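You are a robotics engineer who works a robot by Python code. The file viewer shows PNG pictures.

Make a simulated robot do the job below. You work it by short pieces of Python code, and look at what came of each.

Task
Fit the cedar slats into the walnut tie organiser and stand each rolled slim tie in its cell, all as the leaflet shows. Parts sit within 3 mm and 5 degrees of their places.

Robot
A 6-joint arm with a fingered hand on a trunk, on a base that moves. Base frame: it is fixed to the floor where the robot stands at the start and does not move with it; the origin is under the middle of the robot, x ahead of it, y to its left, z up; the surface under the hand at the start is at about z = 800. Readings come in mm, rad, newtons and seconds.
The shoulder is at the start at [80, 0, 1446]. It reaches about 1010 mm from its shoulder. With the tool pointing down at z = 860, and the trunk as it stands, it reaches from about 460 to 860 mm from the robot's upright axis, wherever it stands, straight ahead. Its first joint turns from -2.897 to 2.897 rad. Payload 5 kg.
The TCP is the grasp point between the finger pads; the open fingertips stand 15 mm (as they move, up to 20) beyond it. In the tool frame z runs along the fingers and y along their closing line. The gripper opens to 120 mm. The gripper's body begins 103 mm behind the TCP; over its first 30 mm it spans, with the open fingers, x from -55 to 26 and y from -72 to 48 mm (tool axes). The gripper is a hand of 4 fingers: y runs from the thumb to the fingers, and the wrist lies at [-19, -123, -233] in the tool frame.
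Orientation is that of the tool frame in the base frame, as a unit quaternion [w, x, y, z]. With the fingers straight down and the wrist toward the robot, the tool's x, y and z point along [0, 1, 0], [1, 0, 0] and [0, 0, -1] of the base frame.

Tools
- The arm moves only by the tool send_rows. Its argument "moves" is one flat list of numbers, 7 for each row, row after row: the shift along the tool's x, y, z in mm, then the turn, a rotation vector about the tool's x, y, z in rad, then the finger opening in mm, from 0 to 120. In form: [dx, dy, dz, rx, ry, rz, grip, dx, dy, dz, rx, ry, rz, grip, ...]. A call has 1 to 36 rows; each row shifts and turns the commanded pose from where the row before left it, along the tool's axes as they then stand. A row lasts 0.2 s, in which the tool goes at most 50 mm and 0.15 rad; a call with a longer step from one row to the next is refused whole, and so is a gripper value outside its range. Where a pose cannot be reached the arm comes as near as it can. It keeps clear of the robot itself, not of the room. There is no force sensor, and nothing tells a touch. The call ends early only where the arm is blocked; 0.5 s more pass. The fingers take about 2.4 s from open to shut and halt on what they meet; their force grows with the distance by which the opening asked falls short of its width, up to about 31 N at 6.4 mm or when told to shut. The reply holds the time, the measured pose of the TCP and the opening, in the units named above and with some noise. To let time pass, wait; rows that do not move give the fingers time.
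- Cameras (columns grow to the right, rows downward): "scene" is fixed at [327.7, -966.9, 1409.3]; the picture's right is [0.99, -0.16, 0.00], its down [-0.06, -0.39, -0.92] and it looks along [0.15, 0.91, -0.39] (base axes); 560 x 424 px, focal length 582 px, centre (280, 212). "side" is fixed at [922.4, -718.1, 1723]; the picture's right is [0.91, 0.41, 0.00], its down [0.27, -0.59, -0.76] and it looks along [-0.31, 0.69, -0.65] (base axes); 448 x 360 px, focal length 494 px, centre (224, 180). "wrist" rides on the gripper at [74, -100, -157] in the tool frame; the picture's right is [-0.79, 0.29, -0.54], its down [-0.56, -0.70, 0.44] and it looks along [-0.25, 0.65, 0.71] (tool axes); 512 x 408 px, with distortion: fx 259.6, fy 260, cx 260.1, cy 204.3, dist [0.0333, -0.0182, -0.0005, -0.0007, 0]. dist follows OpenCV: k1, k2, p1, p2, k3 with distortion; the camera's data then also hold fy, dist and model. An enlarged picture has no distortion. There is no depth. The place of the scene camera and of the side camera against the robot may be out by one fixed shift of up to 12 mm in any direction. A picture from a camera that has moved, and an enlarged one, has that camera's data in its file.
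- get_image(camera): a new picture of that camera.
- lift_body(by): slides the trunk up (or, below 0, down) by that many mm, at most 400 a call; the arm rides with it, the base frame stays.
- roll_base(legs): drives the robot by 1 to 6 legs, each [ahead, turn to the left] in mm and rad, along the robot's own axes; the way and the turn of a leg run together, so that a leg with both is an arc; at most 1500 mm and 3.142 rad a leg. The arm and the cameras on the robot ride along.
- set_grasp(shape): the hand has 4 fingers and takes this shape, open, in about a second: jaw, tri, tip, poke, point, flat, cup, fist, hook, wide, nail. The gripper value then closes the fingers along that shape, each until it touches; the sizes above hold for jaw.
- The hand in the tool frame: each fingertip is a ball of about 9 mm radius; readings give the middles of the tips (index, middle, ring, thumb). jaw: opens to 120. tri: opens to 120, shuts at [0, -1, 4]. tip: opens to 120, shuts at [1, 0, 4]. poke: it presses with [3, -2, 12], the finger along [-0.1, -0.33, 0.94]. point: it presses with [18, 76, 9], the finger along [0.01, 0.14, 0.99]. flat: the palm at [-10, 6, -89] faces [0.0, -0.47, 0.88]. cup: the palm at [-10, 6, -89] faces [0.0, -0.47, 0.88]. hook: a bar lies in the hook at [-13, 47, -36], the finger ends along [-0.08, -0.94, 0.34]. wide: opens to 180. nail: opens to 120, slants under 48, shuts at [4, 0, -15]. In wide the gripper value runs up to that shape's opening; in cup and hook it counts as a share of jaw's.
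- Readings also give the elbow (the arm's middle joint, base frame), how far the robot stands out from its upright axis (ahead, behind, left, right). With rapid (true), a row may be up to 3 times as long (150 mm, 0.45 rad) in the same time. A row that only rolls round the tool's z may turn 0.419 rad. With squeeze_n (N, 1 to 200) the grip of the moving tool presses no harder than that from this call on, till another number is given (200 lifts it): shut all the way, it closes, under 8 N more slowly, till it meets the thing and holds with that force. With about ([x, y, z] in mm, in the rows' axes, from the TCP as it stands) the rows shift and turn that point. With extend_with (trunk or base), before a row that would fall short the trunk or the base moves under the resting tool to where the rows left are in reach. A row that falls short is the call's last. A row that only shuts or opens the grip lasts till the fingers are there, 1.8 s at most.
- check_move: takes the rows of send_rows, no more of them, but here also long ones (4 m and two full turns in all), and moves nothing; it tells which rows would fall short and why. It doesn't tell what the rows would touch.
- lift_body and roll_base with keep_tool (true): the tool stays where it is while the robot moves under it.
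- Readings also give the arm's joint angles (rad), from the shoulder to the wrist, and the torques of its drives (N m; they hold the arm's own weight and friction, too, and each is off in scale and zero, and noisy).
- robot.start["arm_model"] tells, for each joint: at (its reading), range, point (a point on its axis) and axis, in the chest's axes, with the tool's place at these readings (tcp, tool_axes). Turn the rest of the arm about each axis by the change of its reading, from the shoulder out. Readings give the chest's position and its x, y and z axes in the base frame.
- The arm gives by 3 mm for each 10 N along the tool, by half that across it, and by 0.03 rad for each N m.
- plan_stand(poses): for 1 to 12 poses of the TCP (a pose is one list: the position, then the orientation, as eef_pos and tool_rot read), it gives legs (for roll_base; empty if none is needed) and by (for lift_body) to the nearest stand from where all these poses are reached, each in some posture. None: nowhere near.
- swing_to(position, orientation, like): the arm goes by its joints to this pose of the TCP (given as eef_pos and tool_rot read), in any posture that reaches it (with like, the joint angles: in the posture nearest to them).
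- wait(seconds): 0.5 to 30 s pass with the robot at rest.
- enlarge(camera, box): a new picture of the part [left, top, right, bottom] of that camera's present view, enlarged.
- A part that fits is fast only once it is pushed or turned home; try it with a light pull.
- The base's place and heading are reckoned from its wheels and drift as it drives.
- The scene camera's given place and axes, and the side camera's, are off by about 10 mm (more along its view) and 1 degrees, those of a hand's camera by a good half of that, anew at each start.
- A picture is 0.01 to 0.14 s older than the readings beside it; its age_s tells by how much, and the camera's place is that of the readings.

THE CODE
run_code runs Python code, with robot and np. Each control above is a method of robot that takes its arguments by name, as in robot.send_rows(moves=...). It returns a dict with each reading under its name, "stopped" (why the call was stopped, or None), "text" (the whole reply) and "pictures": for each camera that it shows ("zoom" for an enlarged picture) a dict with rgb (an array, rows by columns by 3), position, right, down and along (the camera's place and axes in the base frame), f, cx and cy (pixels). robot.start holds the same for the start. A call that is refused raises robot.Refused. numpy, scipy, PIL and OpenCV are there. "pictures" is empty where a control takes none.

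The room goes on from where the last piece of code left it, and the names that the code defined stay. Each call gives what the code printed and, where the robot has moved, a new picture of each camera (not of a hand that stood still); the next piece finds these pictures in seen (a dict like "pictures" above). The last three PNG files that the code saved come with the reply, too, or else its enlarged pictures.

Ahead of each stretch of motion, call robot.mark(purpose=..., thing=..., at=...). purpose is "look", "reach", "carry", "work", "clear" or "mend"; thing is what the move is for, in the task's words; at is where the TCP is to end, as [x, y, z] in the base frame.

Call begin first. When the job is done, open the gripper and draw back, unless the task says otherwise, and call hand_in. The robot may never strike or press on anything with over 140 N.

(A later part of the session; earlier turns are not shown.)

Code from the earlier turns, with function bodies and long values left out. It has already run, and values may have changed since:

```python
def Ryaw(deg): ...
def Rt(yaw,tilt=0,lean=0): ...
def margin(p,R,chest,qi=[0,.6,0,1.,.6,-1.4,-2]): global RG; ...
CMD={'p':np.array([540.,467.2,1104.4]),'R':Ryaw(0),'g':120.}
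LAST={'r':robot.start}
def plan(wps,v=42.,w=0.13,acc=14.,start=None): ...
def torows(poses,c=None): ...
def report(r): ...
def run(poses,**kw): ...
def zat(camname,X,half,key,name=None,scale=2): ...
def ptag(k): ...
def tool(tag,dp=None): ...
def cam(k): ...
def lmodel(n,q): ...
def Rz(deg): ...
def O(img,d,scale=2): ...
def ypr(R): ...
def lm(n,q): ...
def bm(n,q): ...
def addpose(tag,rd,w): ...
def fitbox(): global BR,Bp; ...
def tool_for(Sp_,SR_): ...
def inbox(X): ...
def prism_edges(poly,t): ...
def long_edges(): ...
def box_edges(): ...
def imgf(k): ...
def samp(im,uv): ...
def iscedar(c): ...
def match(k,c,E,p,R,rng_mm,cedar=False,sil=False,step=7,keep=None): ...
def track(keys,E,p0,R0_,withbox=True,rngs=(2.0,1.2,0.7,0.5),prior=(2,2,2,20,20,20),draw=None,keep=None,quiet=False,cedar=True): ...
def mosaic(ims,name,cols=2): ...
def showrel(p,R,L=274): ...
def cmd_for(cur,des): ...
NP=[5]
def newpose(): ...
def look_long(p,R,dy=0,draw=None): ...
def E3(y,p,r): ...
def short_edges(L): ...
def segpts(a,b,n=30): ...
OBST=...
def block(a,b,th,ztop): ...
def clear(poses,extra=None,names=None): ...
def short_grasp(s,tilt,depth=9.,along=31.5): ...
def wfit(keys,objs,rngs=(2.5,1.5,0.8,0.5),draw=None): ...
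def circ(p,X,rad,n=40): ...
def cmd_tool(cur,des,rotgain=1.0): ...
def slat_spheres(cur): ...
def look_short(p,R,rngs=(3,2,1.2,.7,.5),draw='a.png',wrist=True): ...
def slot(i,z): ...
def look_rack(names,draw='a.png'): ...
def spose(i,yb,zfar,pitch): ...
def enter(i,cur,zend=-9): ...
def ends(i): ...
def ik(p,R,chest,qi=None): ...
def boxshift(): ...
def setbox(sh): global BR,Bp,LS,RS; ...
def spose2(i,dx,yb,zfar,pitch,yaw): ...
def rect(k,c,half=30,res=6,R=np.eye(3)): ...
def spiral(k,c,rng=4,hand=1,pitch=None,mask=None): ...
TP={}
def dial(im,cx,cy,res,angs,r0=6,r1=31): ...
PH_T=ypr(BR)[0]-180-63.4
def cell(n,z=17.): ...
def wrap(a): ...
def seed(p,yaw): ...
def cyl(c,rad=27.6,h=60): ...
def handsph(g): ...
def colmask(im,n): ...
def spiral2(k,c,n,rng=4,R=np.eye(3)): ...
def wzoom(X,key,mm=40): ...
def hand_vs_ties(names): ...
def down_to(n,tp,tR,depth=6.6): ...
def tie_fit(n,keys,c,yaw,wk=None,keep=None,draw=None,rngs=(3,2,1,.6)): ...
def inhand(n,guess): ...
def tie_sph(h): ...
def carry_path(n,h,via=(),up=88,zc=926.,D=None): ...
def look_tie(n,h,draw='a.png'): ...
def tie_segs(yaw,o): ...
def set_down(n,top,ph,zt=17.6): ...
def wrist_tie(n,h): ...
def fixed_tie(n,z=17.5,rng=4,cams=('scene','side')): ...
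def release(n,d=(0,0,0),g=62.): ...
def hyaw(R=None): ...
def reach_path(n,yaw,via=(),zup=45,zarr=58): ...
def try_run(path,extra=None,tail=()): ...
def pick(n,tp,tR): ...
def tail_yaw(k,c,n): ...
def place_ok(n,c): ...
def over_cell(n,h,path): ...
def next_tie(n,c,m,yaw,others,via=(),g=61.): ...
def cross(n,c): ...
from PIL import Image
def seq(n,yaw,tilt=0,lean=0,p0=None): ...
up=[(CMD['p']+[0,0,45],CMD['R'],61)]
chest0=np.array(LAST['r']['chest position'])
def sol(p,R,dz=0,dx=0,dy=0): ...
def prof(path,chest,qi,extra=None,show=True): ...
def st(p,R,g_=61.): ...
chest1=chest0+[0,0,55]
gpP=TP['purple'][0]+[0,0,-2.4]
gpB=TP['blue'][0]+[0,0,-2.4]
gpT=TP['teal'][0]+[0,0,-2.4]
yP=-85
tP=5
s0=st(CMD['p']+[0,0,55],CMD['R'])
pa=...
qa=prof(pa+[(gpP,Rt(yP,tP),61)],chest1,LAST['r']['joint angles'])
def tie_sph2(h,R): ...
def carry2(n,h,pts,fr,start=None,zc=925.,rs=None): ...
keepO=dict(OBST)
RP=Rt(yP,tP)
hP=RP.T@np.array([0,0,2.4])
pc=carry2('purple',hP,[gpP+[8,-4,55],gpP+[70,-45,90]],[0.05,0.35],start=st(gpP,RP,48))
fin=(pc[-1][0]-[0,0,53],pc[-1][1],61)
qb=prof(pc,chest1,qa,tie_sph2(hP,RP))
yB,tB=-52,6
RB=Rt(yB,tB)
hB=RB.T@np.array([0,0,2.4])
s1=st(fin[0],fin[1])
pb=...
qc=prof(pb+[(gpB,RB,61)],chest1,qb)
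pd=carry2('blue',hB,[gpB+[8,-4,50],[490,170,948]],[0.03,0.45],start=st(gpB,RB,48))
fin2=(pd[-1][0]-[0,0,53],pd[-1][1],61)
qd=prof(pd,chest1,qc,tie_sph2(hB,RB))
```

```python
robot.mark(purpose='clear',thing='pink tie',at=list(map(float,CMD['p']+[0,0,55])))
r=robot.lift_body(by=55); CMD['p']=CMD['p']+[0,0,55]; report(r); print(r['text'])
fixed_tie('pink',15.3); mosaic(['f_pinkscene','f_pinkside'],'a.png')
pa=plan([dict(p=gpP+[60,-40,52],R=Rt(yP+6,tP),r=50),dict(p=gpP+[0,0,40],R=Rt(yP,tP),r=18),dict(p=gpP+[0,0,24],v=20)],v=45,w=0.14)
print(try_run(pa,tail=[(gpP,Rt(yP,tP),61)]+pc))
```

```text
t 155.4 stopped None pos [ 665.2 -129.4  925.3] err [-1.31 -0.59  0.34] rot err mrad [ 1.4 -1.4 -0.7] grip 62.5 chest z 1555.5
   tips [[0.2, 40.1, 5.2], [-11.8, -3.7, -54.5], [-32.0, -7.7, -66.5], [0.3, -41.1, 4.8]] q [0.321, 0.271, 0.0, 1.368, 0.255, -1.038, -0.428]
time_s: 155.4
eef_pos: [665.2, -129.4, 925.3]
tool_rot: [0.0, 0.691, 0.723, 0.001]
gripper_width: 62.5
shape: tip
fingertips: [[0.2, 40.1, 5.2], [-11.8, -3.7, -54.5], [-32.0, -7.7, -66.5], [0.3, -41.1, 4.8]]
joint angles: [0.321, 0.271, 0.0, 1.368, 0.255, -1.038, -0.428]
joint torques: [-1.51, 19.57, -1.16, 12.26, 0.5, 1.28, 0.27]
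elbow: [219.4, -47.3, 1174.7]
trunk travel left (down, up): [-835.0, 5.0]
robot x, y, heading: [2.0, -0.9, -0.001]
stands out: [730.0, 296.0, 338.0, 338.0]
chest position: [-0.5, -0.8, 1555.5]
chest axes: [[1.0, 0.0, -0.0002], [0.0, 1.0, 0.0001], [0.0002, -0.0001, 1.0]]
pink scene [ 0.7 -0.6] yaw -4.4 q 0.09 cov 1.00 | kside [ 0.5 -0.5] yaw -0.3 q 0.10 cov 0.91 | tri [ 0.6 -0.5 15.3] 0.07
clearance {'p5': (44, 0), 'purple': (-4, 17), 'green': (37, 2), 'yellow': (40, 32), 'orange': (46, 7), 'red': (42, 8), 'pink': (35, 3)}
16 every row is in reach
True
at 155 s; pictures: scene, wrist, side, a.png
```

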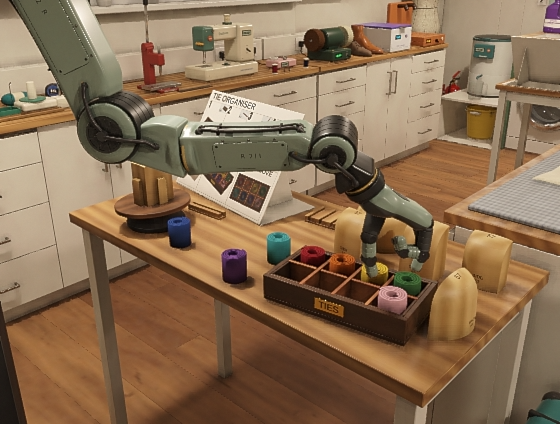

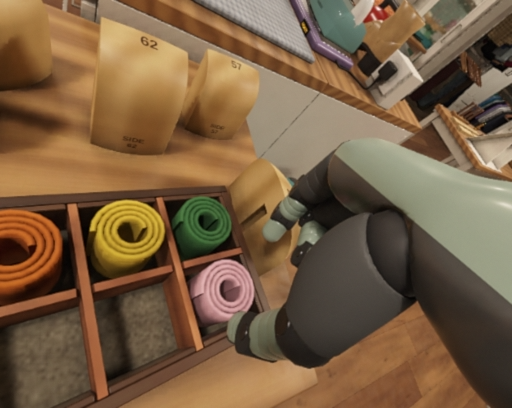

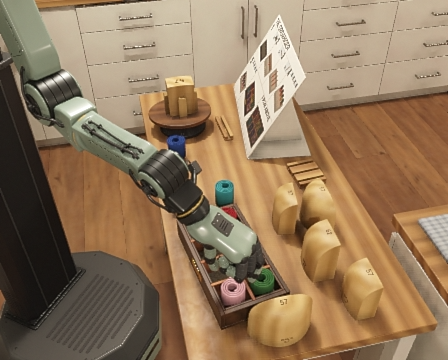

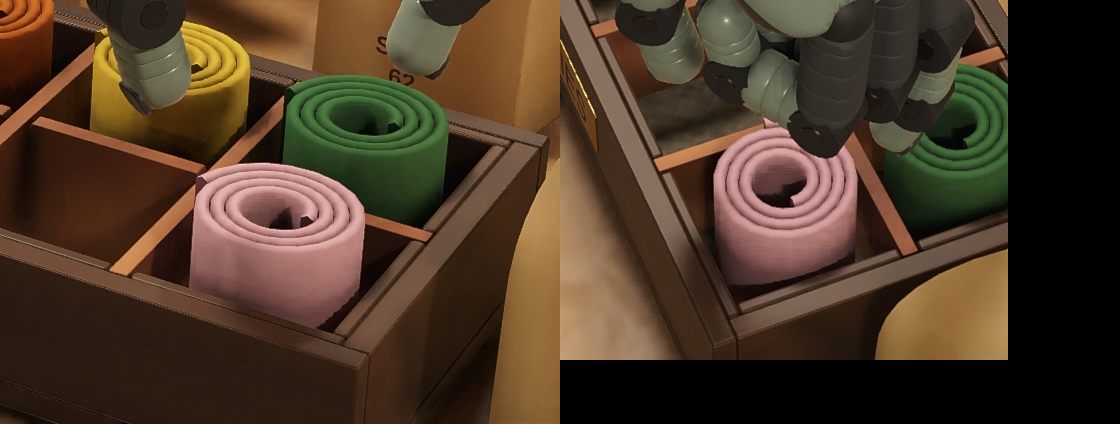

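```python
robot.mark(purpose='reach',thing='purple tie',at=list(map(float,gpP)))
run(pa); o=hand_vs_ties(['purple','teal']); fixed_tie('pink',15.3); mosaic(['w_purple','f_pinkscene'],'a.png')
```

```text
t 159.1 stopped None pos [405.1 105.4 882.7] err [0.09 1.12 1.1 ] rot err mrad [-3.7  1.  -3.3] grip 62.7 chest z 1555.5
   tips [[0.2, 40.1, 5.2], [-11.8, -3.7, -54.5], [-32.0, -7.7, -66.5], [0.3, -41.1, 4.8]] q [-0.686, -0.061, 0.0, 1.646, -0.599, -1.869, 2.101]
  purple [ 2.2 -0.3  0. ] 4.3 0.133 1.0
  teal [1.6 0.  0. ] -0.1 0.12 0.99
dp [-1.83  0.29  0.21  0.43  0.13 -2.19] true-cmd [-2.26  0.88  1.49] [-4.7  1.  -1.6]
index, thumb vs tie (hand axes) [[-1.5, 39.1, -18.1], [-1.5, -42.2, -18.1]]
pink scene [ 0.7 -0.6] yaw -4.2 q 0.09 cov 1.00 | kside [ 0.5 -0.5] yaw -0.0 q 0.10 cov 1.00 | tri [ 0.6 -0.5 15.3] 0.06
at 159 s; pictures: scene, wrist, side, a.png
```

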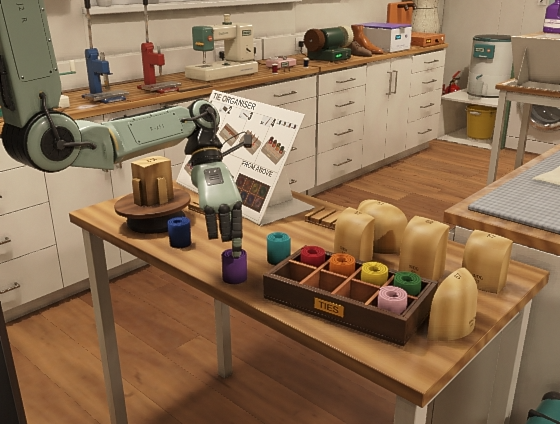

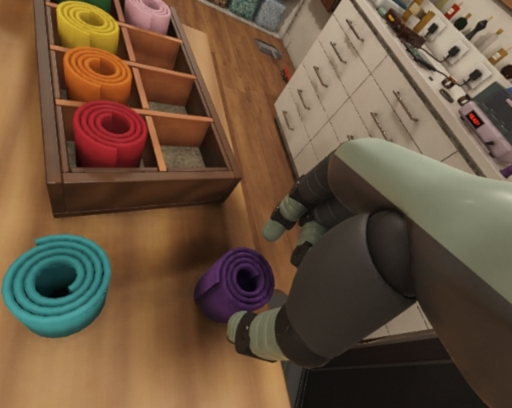

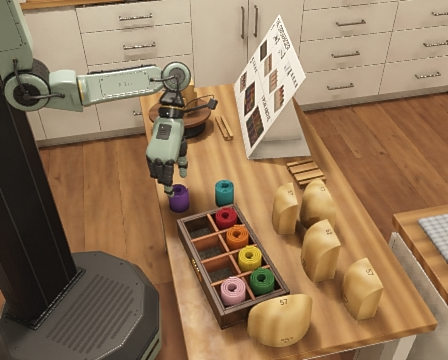

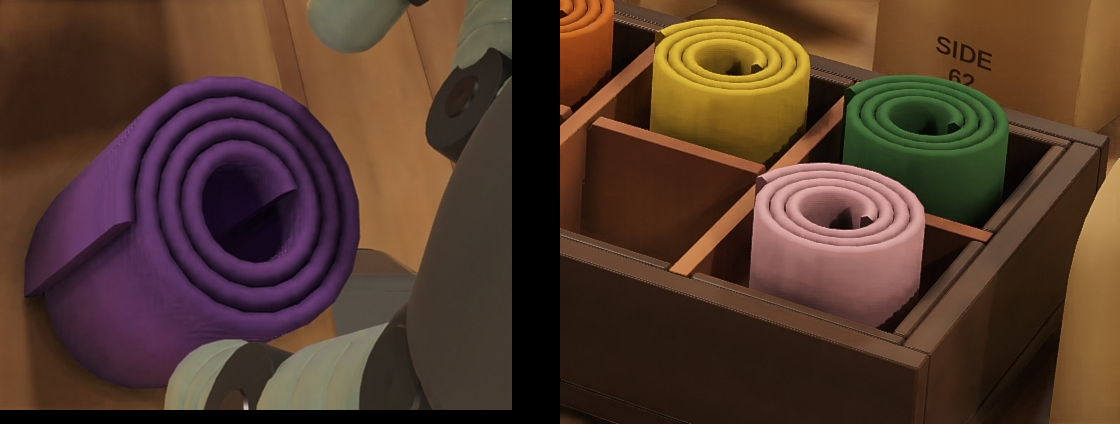

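```python
h=pick('purple',*o)
pc=carry2('purple',h,[CMD['p']+[8,-4,55],CMD['p']+[70,-45,90]],[0.05,0.35])
print(try_run(pc,tie_sph2(h,CMD['R'])))
tp_,tR_=tool(str(NP[0]-1)); c_=tp_+tR_@h
y_=TP['purple'][1]+63.4
mosaic([dial(Image.fromarray(rect('w_t',c_,32,8)),256,256,8,[y_,y_+172.3]),'w_t'],'a.png')
```

```text
t 160.2 stopped None pos [406.  103.2 857.9] err [-0.63  0.33  0.33] rot err mrad [-2.   3.1  0.8] grip 62.7 chest z 1555.5
   tips [[0.2, 40.1, 5.2], [-11.8, -3.7, -54.5], [-32.0, -7.7, -66.5], [0.3, -41.1, 4.8]] q [-0.679, -0.051, 0.0, 1.562, -0.586, -1.805, 2.136]
  purple [ 1.2 -1.4  0. ] 3.4 0.133 1.0
dp [-1.13  1.11 -0.18 -0.04 -0.03  0.02] true-cmd [-2.37  0.89  0.42] [-2.9  3.7  2. ]
index, thumb vs tie (hand axes) [[-0.2, 40.6, 7.1], [-0.1, -40.6, 6.9]]
  in hand [ 1.1 -0.3 -1.9] phase 168.8 q 0.134 1.0
t 161.7 stopped None pos [406.  103.  858.2] err [-0.63  0.13  0.63] rot err mrad [-2.   3.1  0.8] grip 46.8 chest z 1555.5
   tips [[-0.2, 32.5, 5.3], [-11.3, -3.7, -63.4], [-33.3, -7.9, -72.0], [-0.6, -34.7, 3.9]] q [-0.679, -0.052, 0.0, 1.564, -0.586, -1.805, 2.136]
  in hand [ 1.3 -0.7 -1.9] phase 172.7 q 0.131 1.0
  moved in the pinch [0.3 0.3 0. ] 3.9
clearance {'teal': (58, 4), 'green': (42, 15), 'yellow': (14, 15), 'orange': (24, 10), 'red': (21, 8), 'pink': (14, 15)}
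16 every row is in reach
True
at 162 s; pictures: scene, wrist, side, a.png
```

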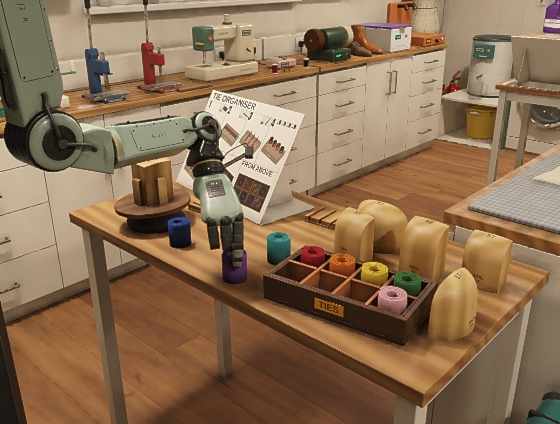

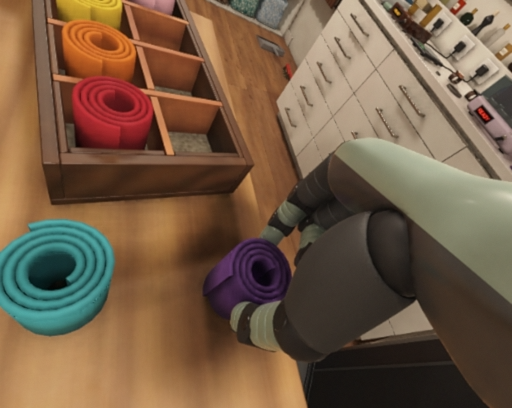

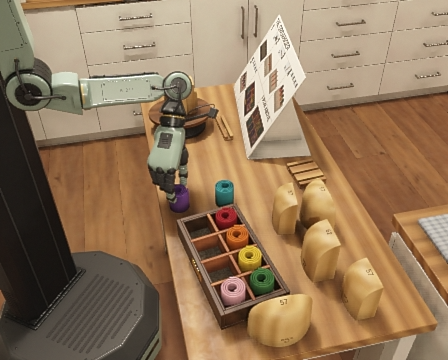

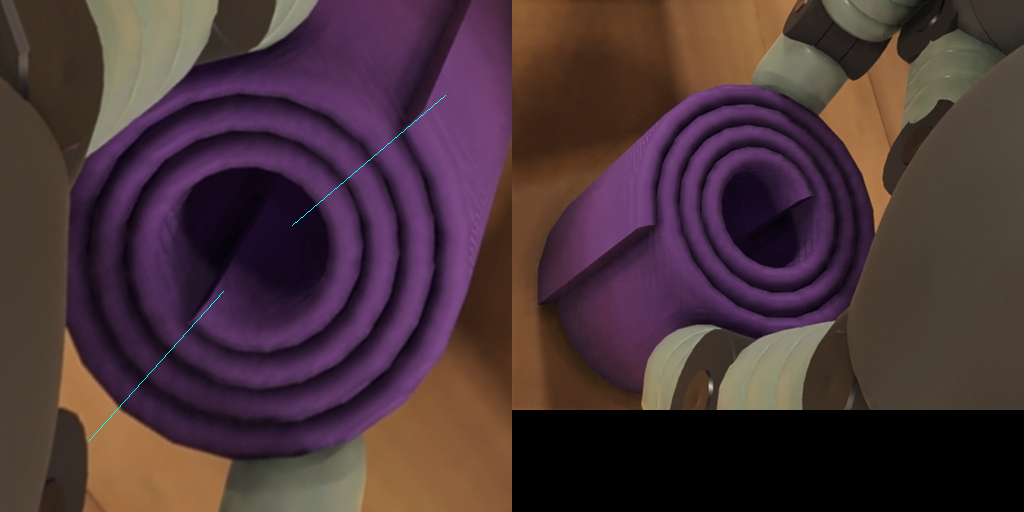

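```python
def over_cell2(n,h,path):
    if 44<LAST['r']['gripper_width']<54 and try_run(path,tie_sph2(h,CMD['R'])):
        robot.mark(purpose='carry',thing=n+' tie',at=list(map(float,cell(n,13))))
        r=run(path); c,ph=wrist_tie(n,h); cross(n,c); zat('scene',c+[0,0,-30],34,'k2'); mosaic([tail_yaw('w_t',c,n),'k2'],'a.png'); return c
c=over_cell2('purple',h,pc)
```

```text
clearance {'teal': (58, 4), 'green': (42, 15), 'yellow': (14, 15), 'orange': (24, 10), 'red': (21, 8), 'pink': (14, 15)}
16 every row is in reach
t 165.4 stopped None pos [614.6 -83.8 923.1] err [-0.94 -0.61  0.12] rot err mrad [-1.   1.5 -1.6] grip 47.1 chest z 1555.5
   tips [[-0.2, 32.5, 5.3], [-10.2, -3.8, -68.9], [-32.5, -5.4, -77.8], [-0.2, -34.0, 3.6]] q [0.305, 0.133, 0.0, 1.543, 0.319, -1.105, -0.4]
wfit 325 350 [-1.09  0.85 -0.85 -3.97 -6.06 -0.41]
  in hand [ 1.  -0.8 -1.9] phase -99.3 q 0.112 1.0
top vs cell [ 1.9  0.9 67.9] yaw off 7.5 tips z [60.7 62.1]
scene [ 1.9 -0.9 67.9] cov 0.98 both [ 1.6  0.6 68.3] 0.55
at 165 s; pictures: scene, wrist, side, a.png
```

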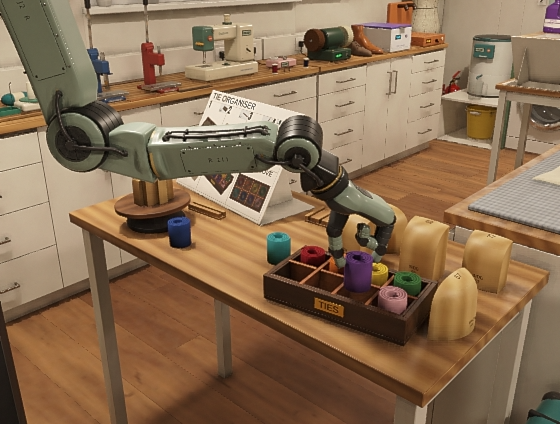

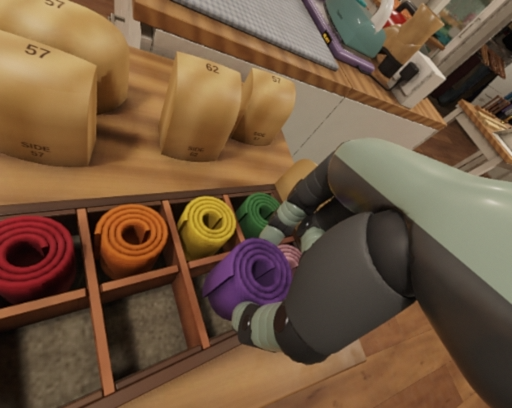

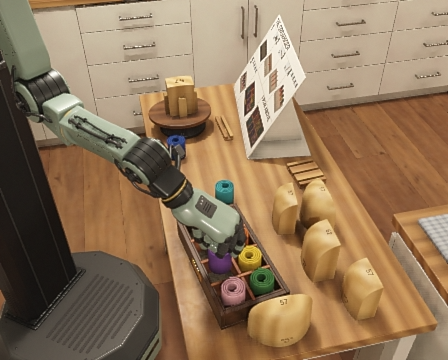

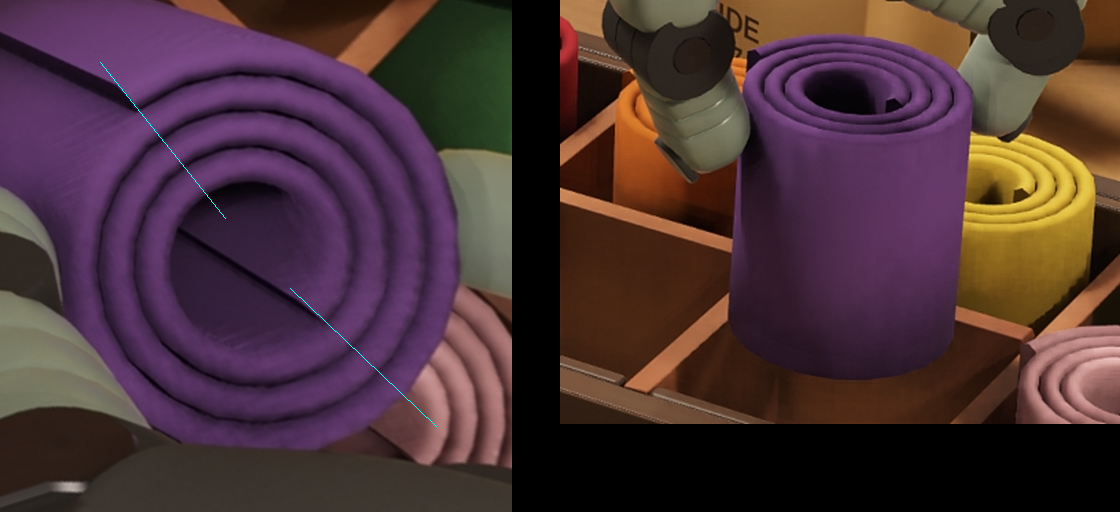

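```python
X,cv,e_=cross('purple',c)
set_down('purple',X,PH_T,zt=16.2)
c,ph=wrist_tie('purple',h); X,cv,e_=cross('purple',c); mosaic([tail_yaw('w_t',c,'purple'),'k1'],'a.png')
```

```text
scene [ 1.9 -0.9 67.9] cov 0.99 both [ 1.7  0.6 68.3] 0.55
t 167.1 stopped None pos [615.8 -83.6 872.1] err [-1.4   0.25  1.22] rot err mrad [ 1.9  1.7 -4.5] grip 46.9 chest z 1555.5
   tips [[-0.2, 32.5, 5.3], [-11.2, -3.7, -70.5], [-33.4, -4.2, -78.3], [0.1, -35.4, 4.5]] q [0.304, 0.15, 0.0, 1.368, 0.349, -0.955, -0.457]
wfit 353 398 [ 0.29 -0.2  -1.24 -2.91 -4.42 -0.84]
  in hand [ 1.4 -1.2 -1.9] phase -97.9 q 0.113 1.0
top vs cell [ 0.1 -0.2 16.7] yaw off 8.9 tips z [ 9.5 10.1]
scene [-0.3 -0.6 16.7] cov 0.99 both [-0.2 -0.4 16.6] 0.23
at 167 s; pictures: scene, wrist, side, a.png
```

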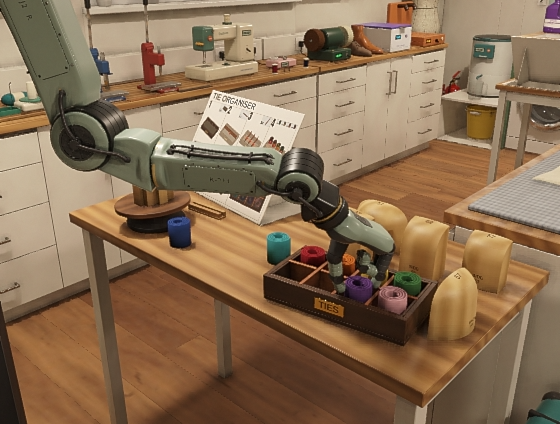

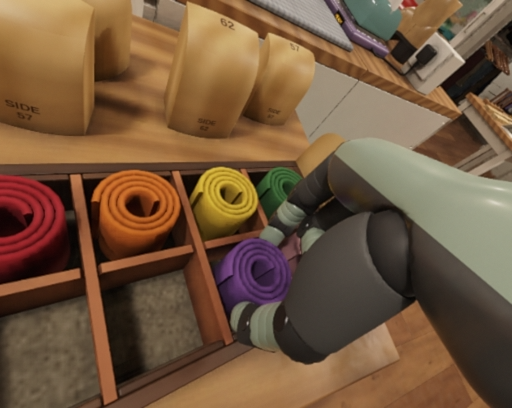

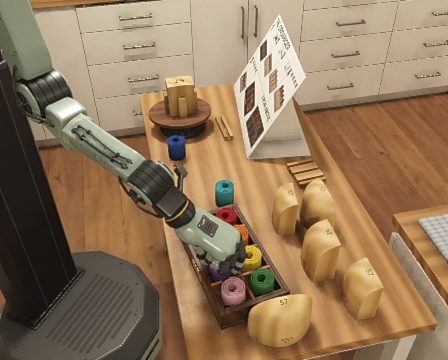

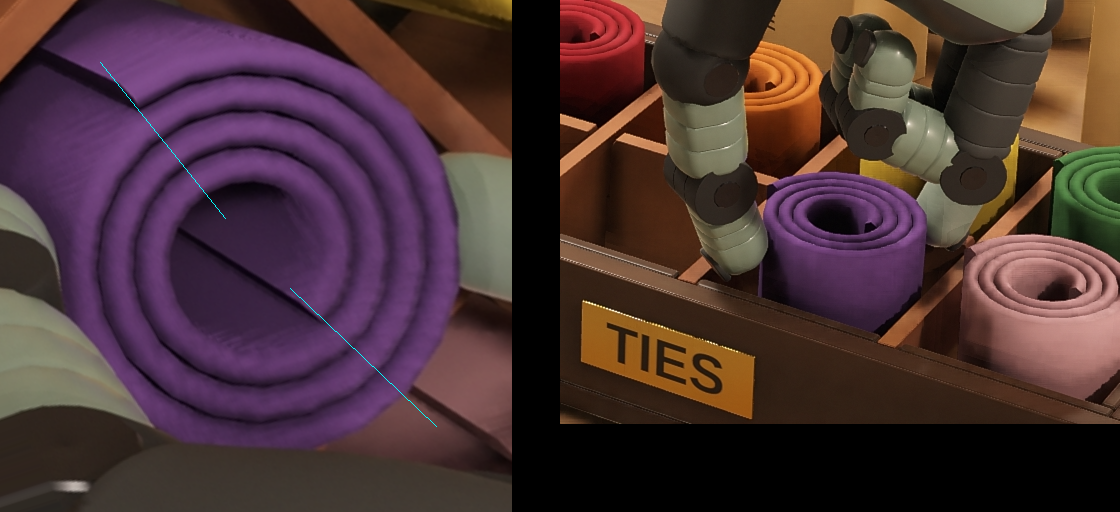

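```python
OBST['purple']=cyl(cell('purple',16.2))
s1=st(CMD['p'],CMD['R'],61.)
pb=plan([dict(p=s1['p']+[0,0,18],v=18,r=5),dict(p=s1['p']+[0,0,45],r=22),dict(p=[500,150,915],R=Rt(-28,tB),r=90),dict(p=gpB+[25,-15,46],R=Rt(yB+1,tB),r=25),dict(p=gpB+[0,0,38],R=RB,r=12),dict(p=gpB+[0,0,24],v=20)],v=45,w=0.14,start=s1)
pb=[(p,R,57. if i<3 else 61.) for i,(p,R,_) in enumerate(pb)]
ok=try_run(pb,tail=[(gpB,RB,61)]+pd)
if ok and place_ok('purple',X):
    release('purple',g=57.)
    robot.mark(purpose='reach',thing='blue tie',at=list(map(float,gpB)))
    run(pb); o=hand_vs_ties(['blue','teal']); fixed_tie('purple',15.3); mosaic(['f_purplescene','f_purpleside'],'a.png')
```

```text
clearance {'core': (30, 16), 'blue': (-4, 17), 'teal': (37, 9), 'green': (17, 0), 'yellow': (11, 0), 'orange': (29, 4), 'red': (28, 6), 'pink': (12, 0), 'purple': (-2, 0)}
16 every row is in reach
t 168.6 stopped None pos [615.7 -83.6 872.4] err [-1.5   0.25  1.52] rot err mrad [ 1.9  1.7 -4.5] grip 56.5 chest z 1555.5
   tips [[-0.4, 37.3, 4.9], [-10.6, -4.7, -59.9], [-33.3, -8.2, -68.7], [-0.4, -38.7, 4.1]] q [0.304, 0.15, 0.0, 1.37, 0.349, -0.955, -0.457]
t 172.3 stopped None pos [294.4 295.9 883.3] err [-0.09  1.92  1.7 ] rot err mrad [-1.2 -3.8  6.1] grip 59.8 chest z 1555.5
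   tips [[-0.1, 38.2, 4.7], [-11.1, -4.0, -55.4], [-32.6, -7.7, -64.7], [-0.1, -40.0, 3.5]] q [-1.295, 0.0, 0.0, 1.578, -0.599, -1.868, 2.14]
  blue [0.9 0.3 0. ] 1.3 0.126 0.99
  teal [1.5 0.3 0. ] -6.5 0.099 1.0
dp [-0.86 -0.34 -0.07  0.22  0.92 -1.41] true-cmd [-0.96  0.83  1.92] [-3.9 -6.4  4.1]
index, thumb vs tie (hand axes) [[0.2, 37.0, -19.1], [0.0, -41.2, -19.8]]
purple scene [ 0.  -0.1] yaw -3.1 q 0.11 cov 0.99 | eside [-0.1  0.1] yaw 0.1 q 0.11 cov 0.99 | tri [-0.1  0.1 15.4] 0.06
at 172 s; pictures: scene, wrist, side, a.png
```

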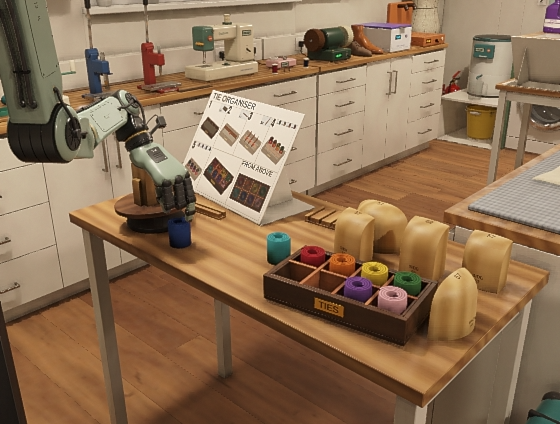

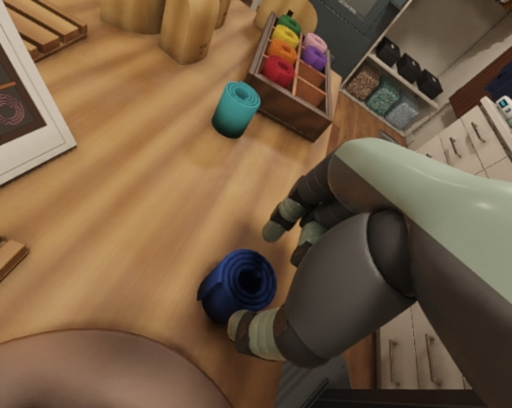

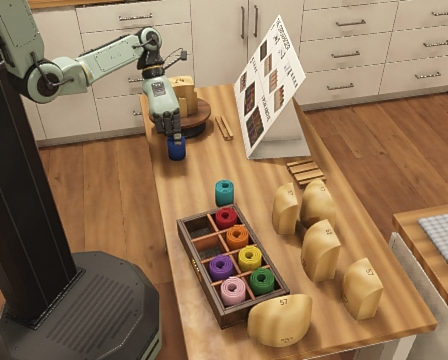

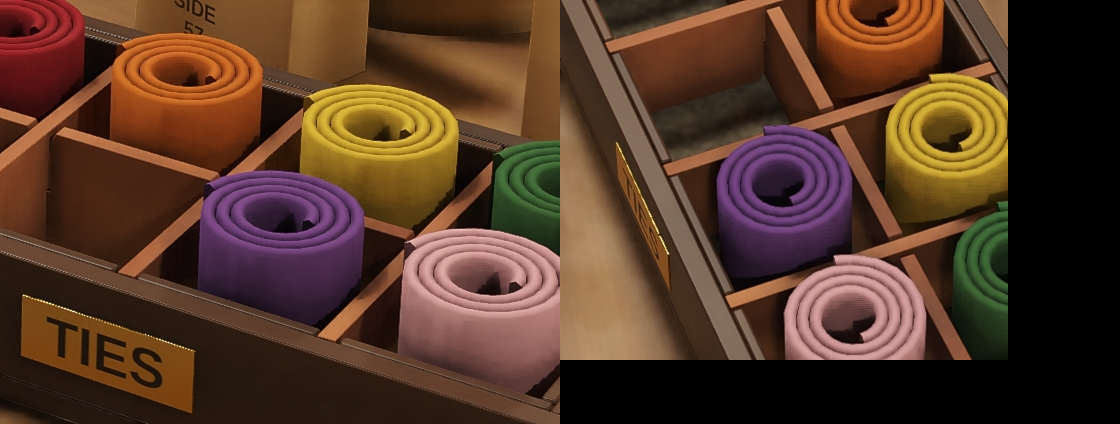

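```python
h=pick('blue',*o)
pd=carry2('blue',h,[CMD['p']+[8,-4,50],[490,170,948]],[0.03,0.45])
print(try_run(pd,tie_sph2(h,CMD['R'])))
tp_,tR_=tool(str(NP[0]-1)); c_=tp_+tR_@h
y_=TP['blue'][1]+63.4
im_=rect('w_t',c_,32,8); im_=np.clip(im_.astype(float)*1.6,0,255).astype(np.uint8)
mosaic([dial(Image.fromarray(im_),256,256,8,[y_,y_+172.3]),'w_t'],'a.png')
```

```text
t 173.4 stopped None pos [294.7 293.3 857.5] err [-1.03  1.04  1.23] rot err mrad [ 0.  -1.2  6.2] grip 59.8 chest z 1555.5
   tips [[-0.1, 38.2, 4.7], [-11.1, -4.0, -55.4], [-32.6, -7.7, -64.7], [-0.1, -40.0, 3.5]] q [-1.292, 0.005, 0.0, 1.496, -0.586, -1.801, 2.18]
  blue [0.7 0.2 0. ] 7.5 0.122 0.99
dp [-0.66 -0.16  0.04  0.01 -0.03  0.01] true-cmd [-1.91  0.25  0.91] [-3.5 -2.4  4.6]
index, thumb vs tie (hand axes) [[-1.1, 39.0, 7.3], [-1.2, -39.2, 6.5]]
  in hand [ 1.8 -0.7 -2.7] phase -156.8 q 0.122 0.99
t 174.7 stopped None pos [294.7 293.3 857.6] err [-1.03  1.04  1.33] rot err mrad [ 0.  -1.2  6.2] grip 48.0 chest z 1555.5
   tips [[0.1, 32.4, 5.2], [-10.2, -3.8, -61.8], [-33.0, -8.1, -71.3], [-0.3, -34.6, 3.3]] q [-1.292, 0.003, 0.0, 1.497, -0.586, -1.801, 2.18]
  in hand [ 1.8 -0.4 -2.6] phase -158.3 q 0.123 1.0
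  moved in the pinch [ 0.3 -0.2  0. ] -1.4
clearance {'core': (35, 0), 'teal': (25, 6), 'yellow': (42, 14), 'orange': (15, 14), 'red': (17, 10), 'purple': (14, 14)}
15 every row is in reach
True
at 175 s; pictures: scene, wrist, side, a.png
```

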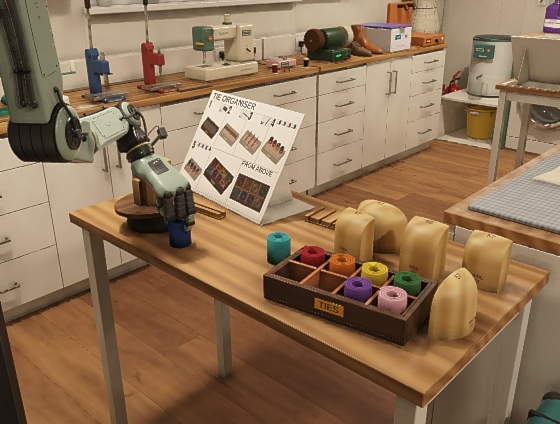

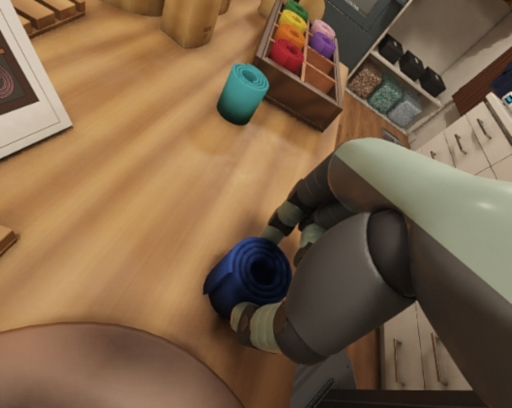

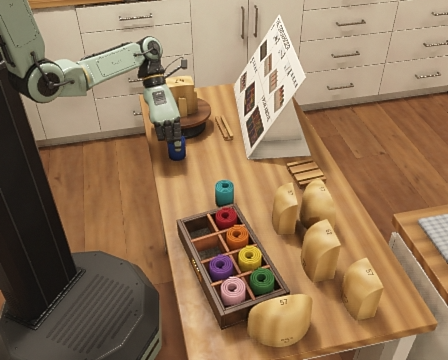

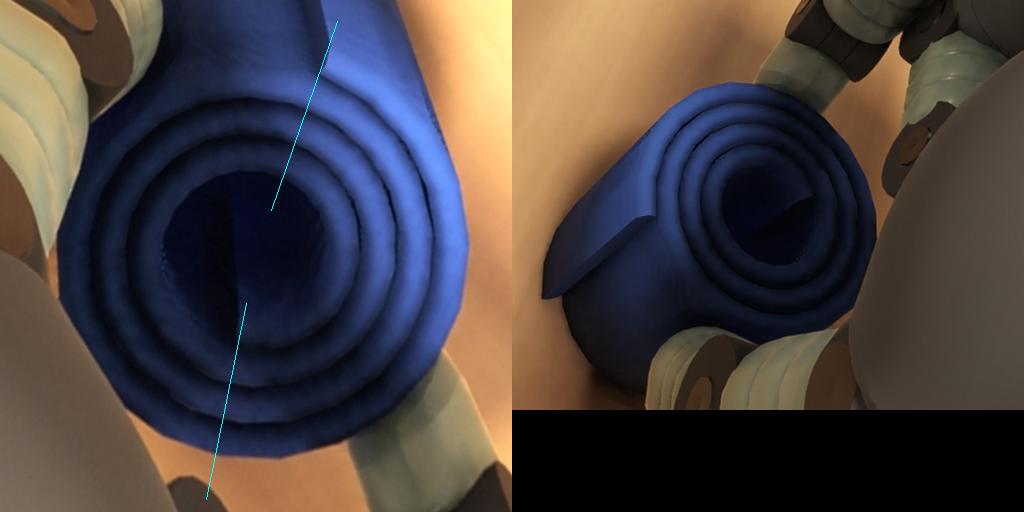

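```python
c=over_cell2('blue',h,pd)
```

```text
clearance {'core': (35, 0), 'teal': (25, 6), 'yellow': (42, 14), 'orange': (15, 14), 'red': (17, 10), 'purple': (14, 14)}
15 every row is in reach
t 178.2 stopped None pos [564.7 -37.  923.3] err [-1.24 -0.14  1.13] rot err mrad [-1.4  1.6 -2.1] grip 47.4 chest z 1555.5
   tips [[1.2, 32.2, 4.7], [-11.2, -3.1, -69.1], [-33.4, -5.4, -78.2], [1.2, -35.4, 3.5]] q [0.246, -0.005, 0.0, 1.703, 0.318, -1.126, -0.368]
wfit 248 286 [-0.09  0.03 -2.14  4.03 -7.38 -0.3 ]
  in hand [ 2.8 -1.1 -2.5] phase -104.0 q 0.11 1.0
top vs cell [ 2.7  0.6 67.9] yaw off 2.8 tips z [60.7 61.5]
scene [ 4.  -2.  67.8] cov 0.98 both [ 3.   0.5 68.9] 0.41
at 178 s; pictures: scene, wrist, side, a.png
```

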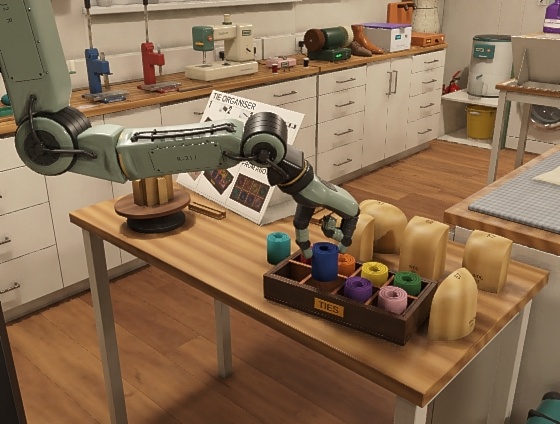

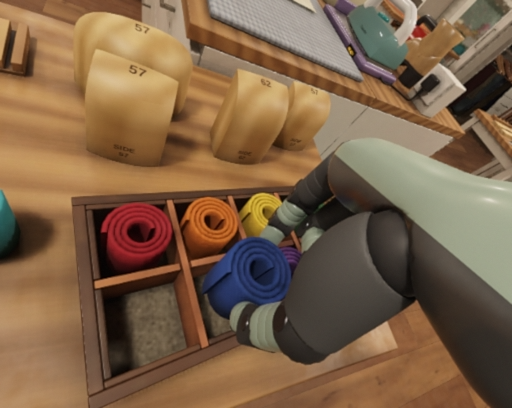

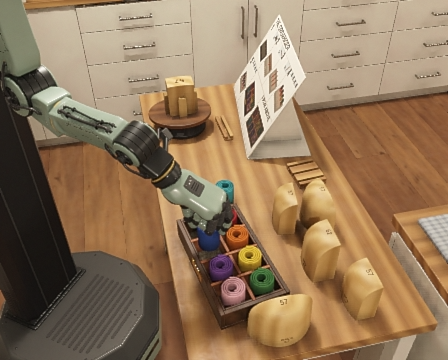

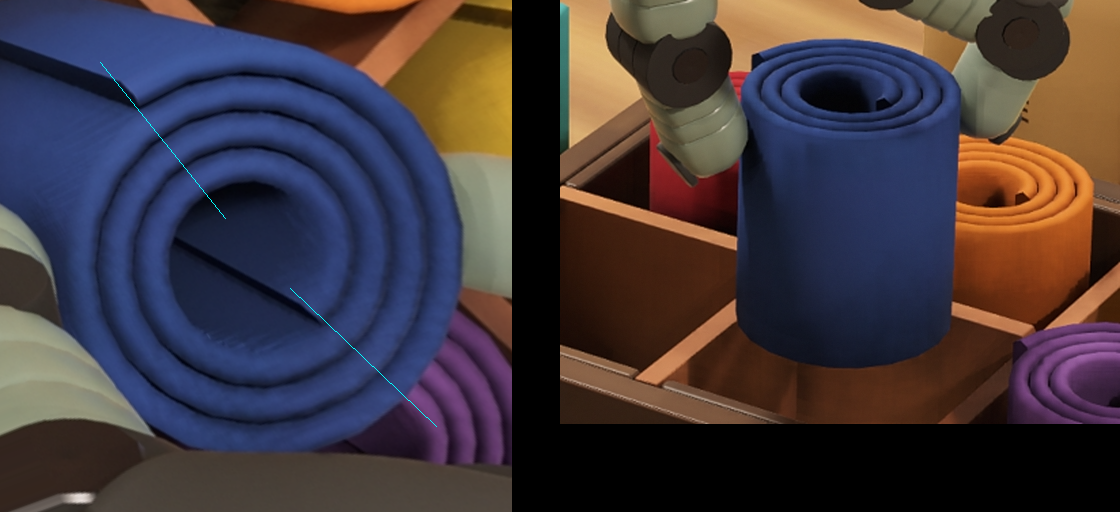

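```python
X,cv,e_=cross('blue',c)
set_down('blue',0.5*(X+c),PH_T,zt=16.1)
c,ph=wrist_tie('blue',h); X,cv,e_=cross('blue',c); mosaic([tail_yaw('w_t',c,'blue'),'k1'],'a.png')
```

```text
scene [ 4.  -2.  67.8] cov 0.98 both [ 3.   0.5 68.9] 0.4
t 179.9 stopped None pos [568.5 -37.2 870.1] err [0.09 1.17 0.22] rot err mrad [-1.4  1.7 -3.4] grip 47.3 chest z 1555.5
   tips [[0.1, 32.3, 6.3], [-11.2, -3.1, -69.1], [-33.4, -5.4, -78.2], [1.2, -35.4, 3.5]] q [0.246, 0.01, 0.0, 1.531, 0.346, -0.977, -0.426]
wfit 279 313 [-0.52 -0.87 -1.62  5.54 -6.11 -0.44]
  in hand [ 2.8 -0.9 -2.5] phase -102.4 q 0.111 1.0
top vs cell [-0.8 -0.9 15.5] yaw off 4.5 tips z [6.6 9.1]
scene [ 0.3 -2.5 15.5] cov 0.99 both [-0.4 -0.9 16.4] 0.18
at 180 s; pictures: scene, wrist, side, a.png
```

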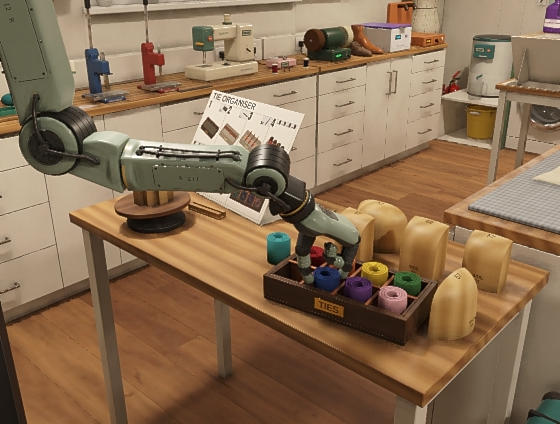

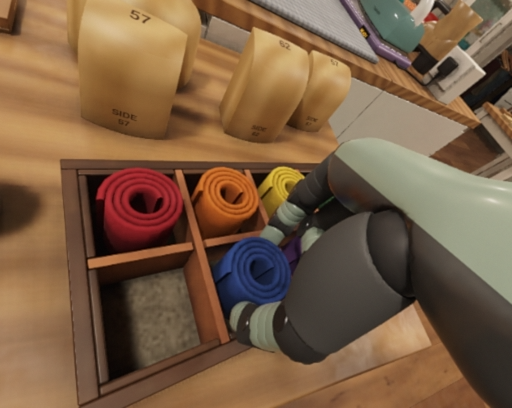

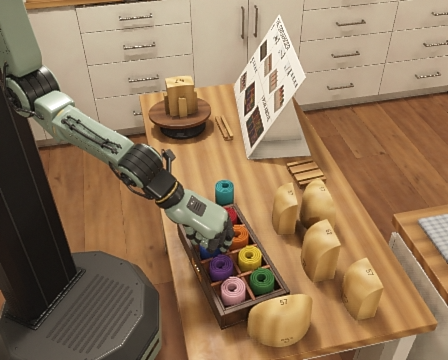

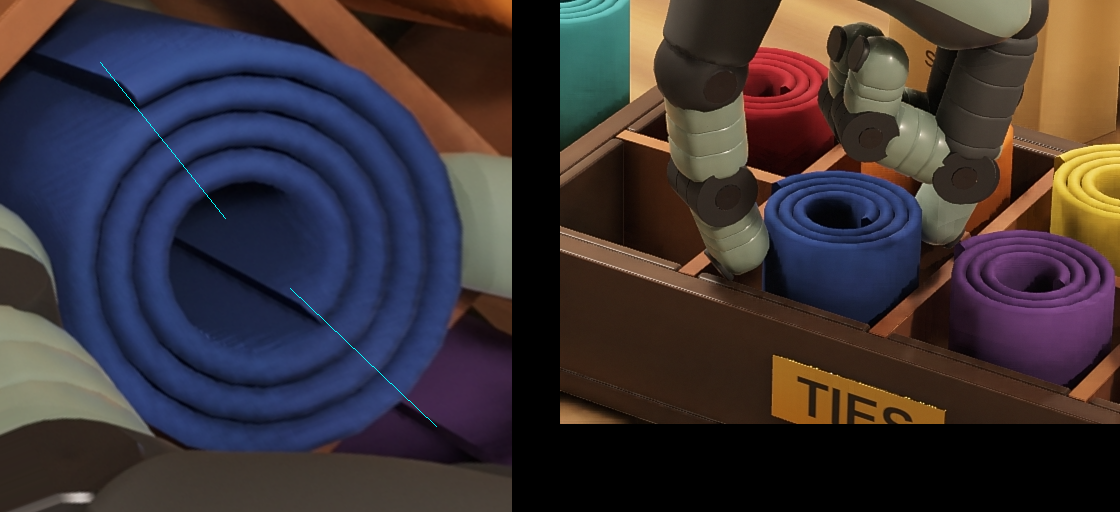

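```python
OBST['blue']=cyl(cell('blue',16.2))
yT=-61; RT=Ryaw(yT)
s1=st(CMD['p'],CMD['R'],64.)
pt=plan([dict(p=s1['p']+[0,0,18],v=18,r=5),dict(p=s1['p']+[0,0,47],r=22),dict(p=gpT+[0,0,56],R=Ryaw(yT+2),r=22),dict(p=gpT+[0,0,24],R=RT,v=20)],v=45,w=0.14,start=s1)
pt=[(p,R,57. if i<3 else 64.) for i,(p,R,_) in enumerate(pt)]
keepT=OBST.pop('teal'); hT=np.array([0,0,-2.4])
def teal_path(h,start=None):
    c_=start or CMD
    return carry2('teal',h,[c_['p']+[0,0,80],[530,90,948]],[0.1,0.55],start=start)
pe=teal_path(hT,st(gpT,RT,48)); finT=(pe[-1][0]-[0,0,53],pe[-1][1],60)
chest1=np.array(LAST['r']['chest position'])
qa=prof(pt+[(gpT,RT,64)],chest1,LAST['r']['joint angles']); qb=prof(pe,chest1,qa,tie_sph2(hT,RT)); prof([finT],chest1,qb)
OBST['teal']=keepT
print(len(pt),len(pe))
rr=robot.check_move(moves=torows(pt+[(gpT,RT,64)]+pe[::2]+[pe[-1],finT])); print(rr['text'][:300])
```

```text
q2 [0.01, 0.01, -0.01, -0.05, -0.08, -0.09, -0.07, -0.05, -0.0, 0.06, 0.11, 0.15, 0.16, 0.16, 0.18]
 q6 [-1.0, -1.05, -1.09, -1.05, -1.05, -1.1, -1.18, -1.3, -1.42, -1.55, -1.64, -1.68, -1.65, -1.64, -1.58]
 emax 0.05 {'yellow': (17, 0), 'orange': (10, 0), 'red': (27, 7), 'pink': (58, 0), 'purple': (12, 0), 'blue': (-2, 0)}
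 q2 [0.17, 0.16, 0.12, 0.08, 0.03, -0.01, -0.04, -0.07, -0.1, -0.11, -0.11, -0.11, -0.09, -0.07, -0.04, -0.0, 0.04, 0.08, 0.12, 0.16, 0.19, 0.21, 0.22]
 q6 [-1.6, -1.62, -1.62, -1.6, -1.53, -1.45, -1.36, -1.28, -1.2, -1.16, -1.13, -1.14, -1.17, -1.23, -1.31, -1.39, -1.48, -1.56, -1.65, -1.73, -1.77, -1.78, -1.78]
 emax 0.05 {'orange': (43, 22), 'red': (15, 22), 'blue': (14, 22)}
 q2 [0.24]
 q6 [-1.65]
 emax 0.04 {'orange': (38, 0), 'red': (12, 0), 'blue': (12, 0)}
14 23
every row is in reach
fingertips at the last pose, as now bent (base frame): [[515.0, 44.0, 866.0], [526.0, 9.0, 940.0], [548.0, 7.0, 949.0], [514.0, -23.0, 867.0]]
at 180 s; pictures: scene, wrist, side
```

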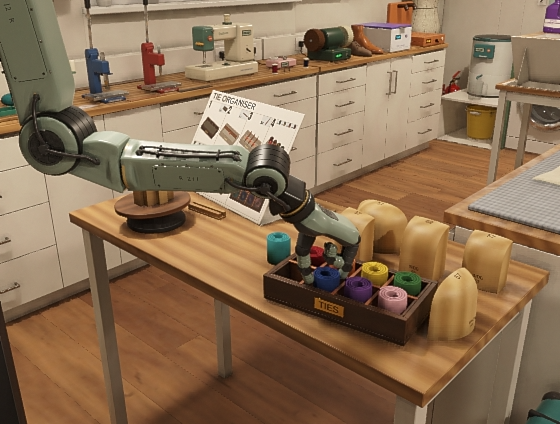

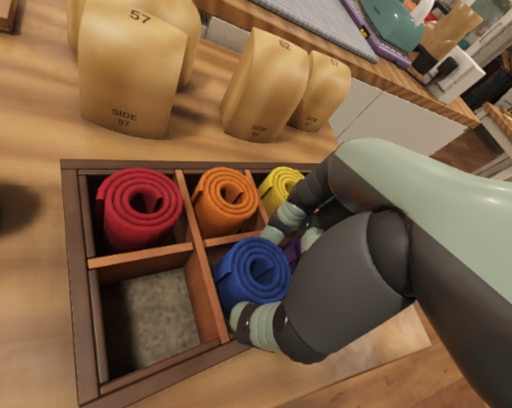

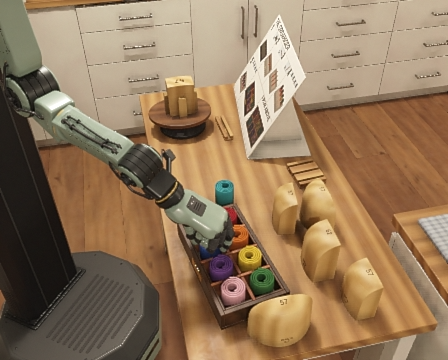

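```python
if place_ok('blue',X):
    release('blue',g=57.)
    robot.mark(purpose='reach',thing='teal tie',at=list(map(float,gpT)))
    run(pt); TPb=TP.copy(); o=hand_vs_ties(['teal']); fixed_tie('blue',15.3); mosaic(['f_bluescene','f_blueside'],'a.png')
```

```text
t 181.8 stopped None pos [567.2 -38.9 871.6] err [-1.21 -0.53  1.72] rot err mrad [-7.   1.4 -3.4] grip 61.1 chest z 1555.5
   tips [[1.0, 39.9, 4.3], [-11.2, -3.1, -69.1], [-33.4, -5.4, -78.2], [-0.3, -38.9, 3.1]] q [0.246, 0.01, 0.0, 1.534, 0.344, -0.979, -0.424]
t 185.0 stopped None pos [509.4 168.5 881.8] err [-0.63 -0.22  0.2 ] rot err mrad [-5.8 -1.5  1.3] grip 63.3 chest z 1555.5
   tips [[0.1, 41.0, 4.6], [-11.5, -3.9, -55.9], [-32.4, -8.1, -65.8], [0.2, -41.7, 2.9]] q [-0.649, 0.162, 0.0, 1.388, -0.644, -1.642, 1.693]
  teal [0.7 0.3 0. ] 6.2 0.127 1.0
dp [-0.59 -0.21  0.14 -0.07  0.21 -0.  ] true-cmd [-1.4  -0.16  0.59] [-5.9  0.5  1.7]
index, thumb vs tie (hand axes) [[-1.2, 40.5, -17.8], [-1.1, -42.2, -19.1]]
blue scene [-1.1 -0.9] yaw -5.8 q 0.10 cov 0.99 | eside [-1.2 -0.6] yaw -2.5 q 0.11 cov 0.99 | tri [-1.3 -0.5 15.5] 0.04
at 185 s; pictures: scene, wrist, side, a.png
```

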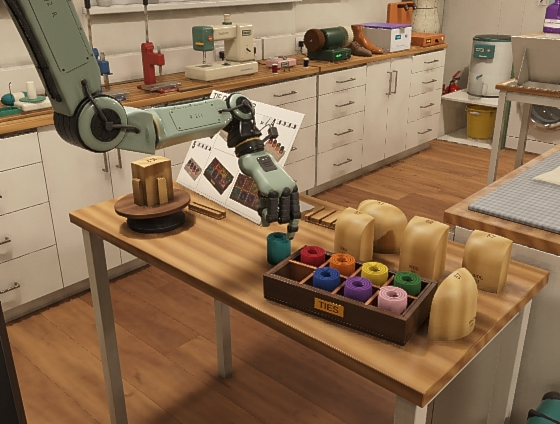

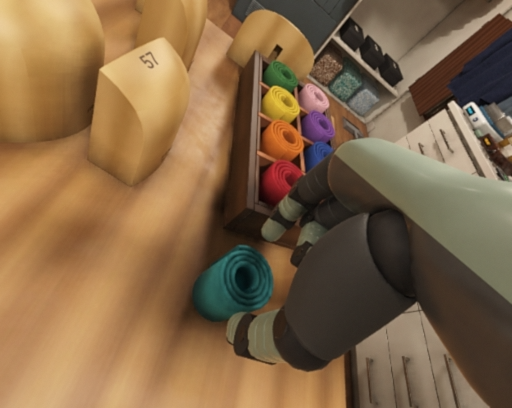

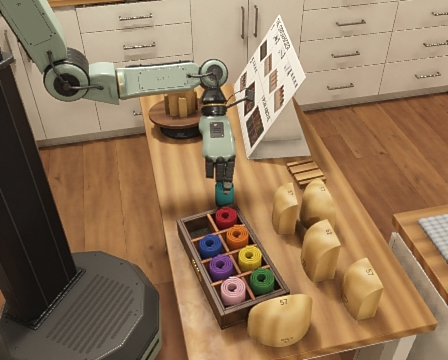

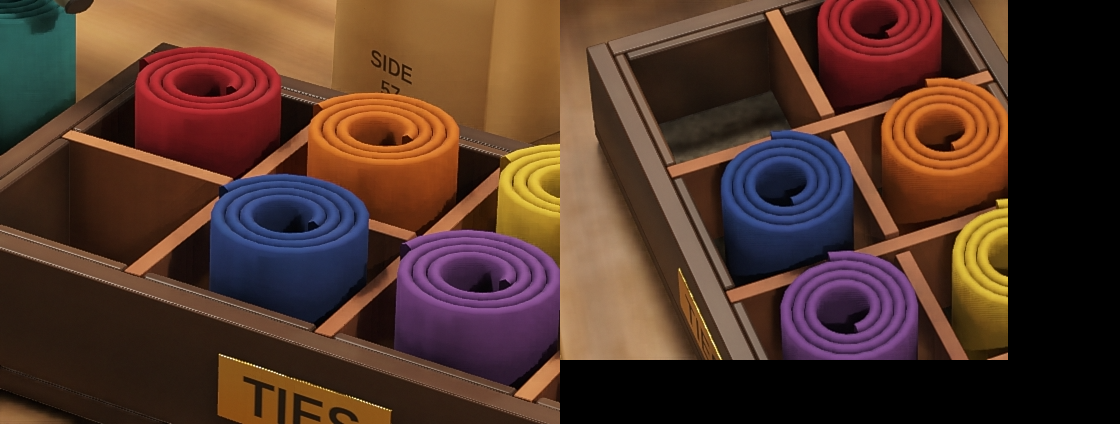

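```python
h=pick('teal',*o)
pe=teal_path(h)
print(try_run(pe,tie_sph2(h,CMD['R'])))
tp_,tR_=tool(str(NP[0]-1)); c_=tp_+tR_@h
y_=TP['teal'][1]+63.4
im_=rect('w_t',c_,32,8); im_=np.clip(im_.astype(float)*1.4,0,255).astype(np.uint8)
mosaic([dial(Image.fromarray(im_),256,256,8,[y_,y_+172.3]),'w_t'],'a.png')
```

```text
t 186.3 stopped None pos [510.6 168.8 857.3] err [-0.87  0.28  0.04] rot err mrad [-3.9 -1.   1.3] grip 63.3 chest z 1555.5
   tips [[0.1, 41.0, 4.6], [-11.5, -3.9, -55.9], [-32.4, -8.1, -65.8], [0.2, -41.7, 2.9]] q [-0.648, 0.176, 0.0, 1.299, -0.642, -1.581, 1.738]
  teal [1.1 0.4 0. ] 10.2 0.126 1.0
dp [-0.93 -0.2   0.18  0.01 -0.04  0.  ] true-cmd [-2.33 -0.23  0.4 ] [-6.7  0.1  3.4]
index, thumb vs tie (hand axes) [[-0.9, 41.0, 6.7], [-0.8, -41.7, 5.5]]
  in hand [ 1.1  0.1 -2.3] phase 111.3 q 0.127 1.0
t 187.8 stopped None pos [510.7 169.  857.5] err [-0.77  0.48  0.24] rot err mrad [-3.9 -1.   1.3] grip 48.0 chest z 1555.5
   tips [[-0.6, 32.4, 4.1], [-11.7, -5.4, -63.0], [-33.3, -7.7, -72.1], [0.3, -35.5, 3.4]] q [-0.648, 0.176, 0.0, 1.3, -0.642, -1.58, 1.738]
  in hand [ 0.5 -0.8 -2.3] phase 103.4 q 0.126 1.0
  moved in the pinch [-0.9  0.6  0. ] -8.0
clearance {'orange': (43, 22), 'red': (15, 22), 'blue': (14, 22)}
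23 every row is in reach
True
at 188 s; pictures: scene, wrist, side, a.png
```

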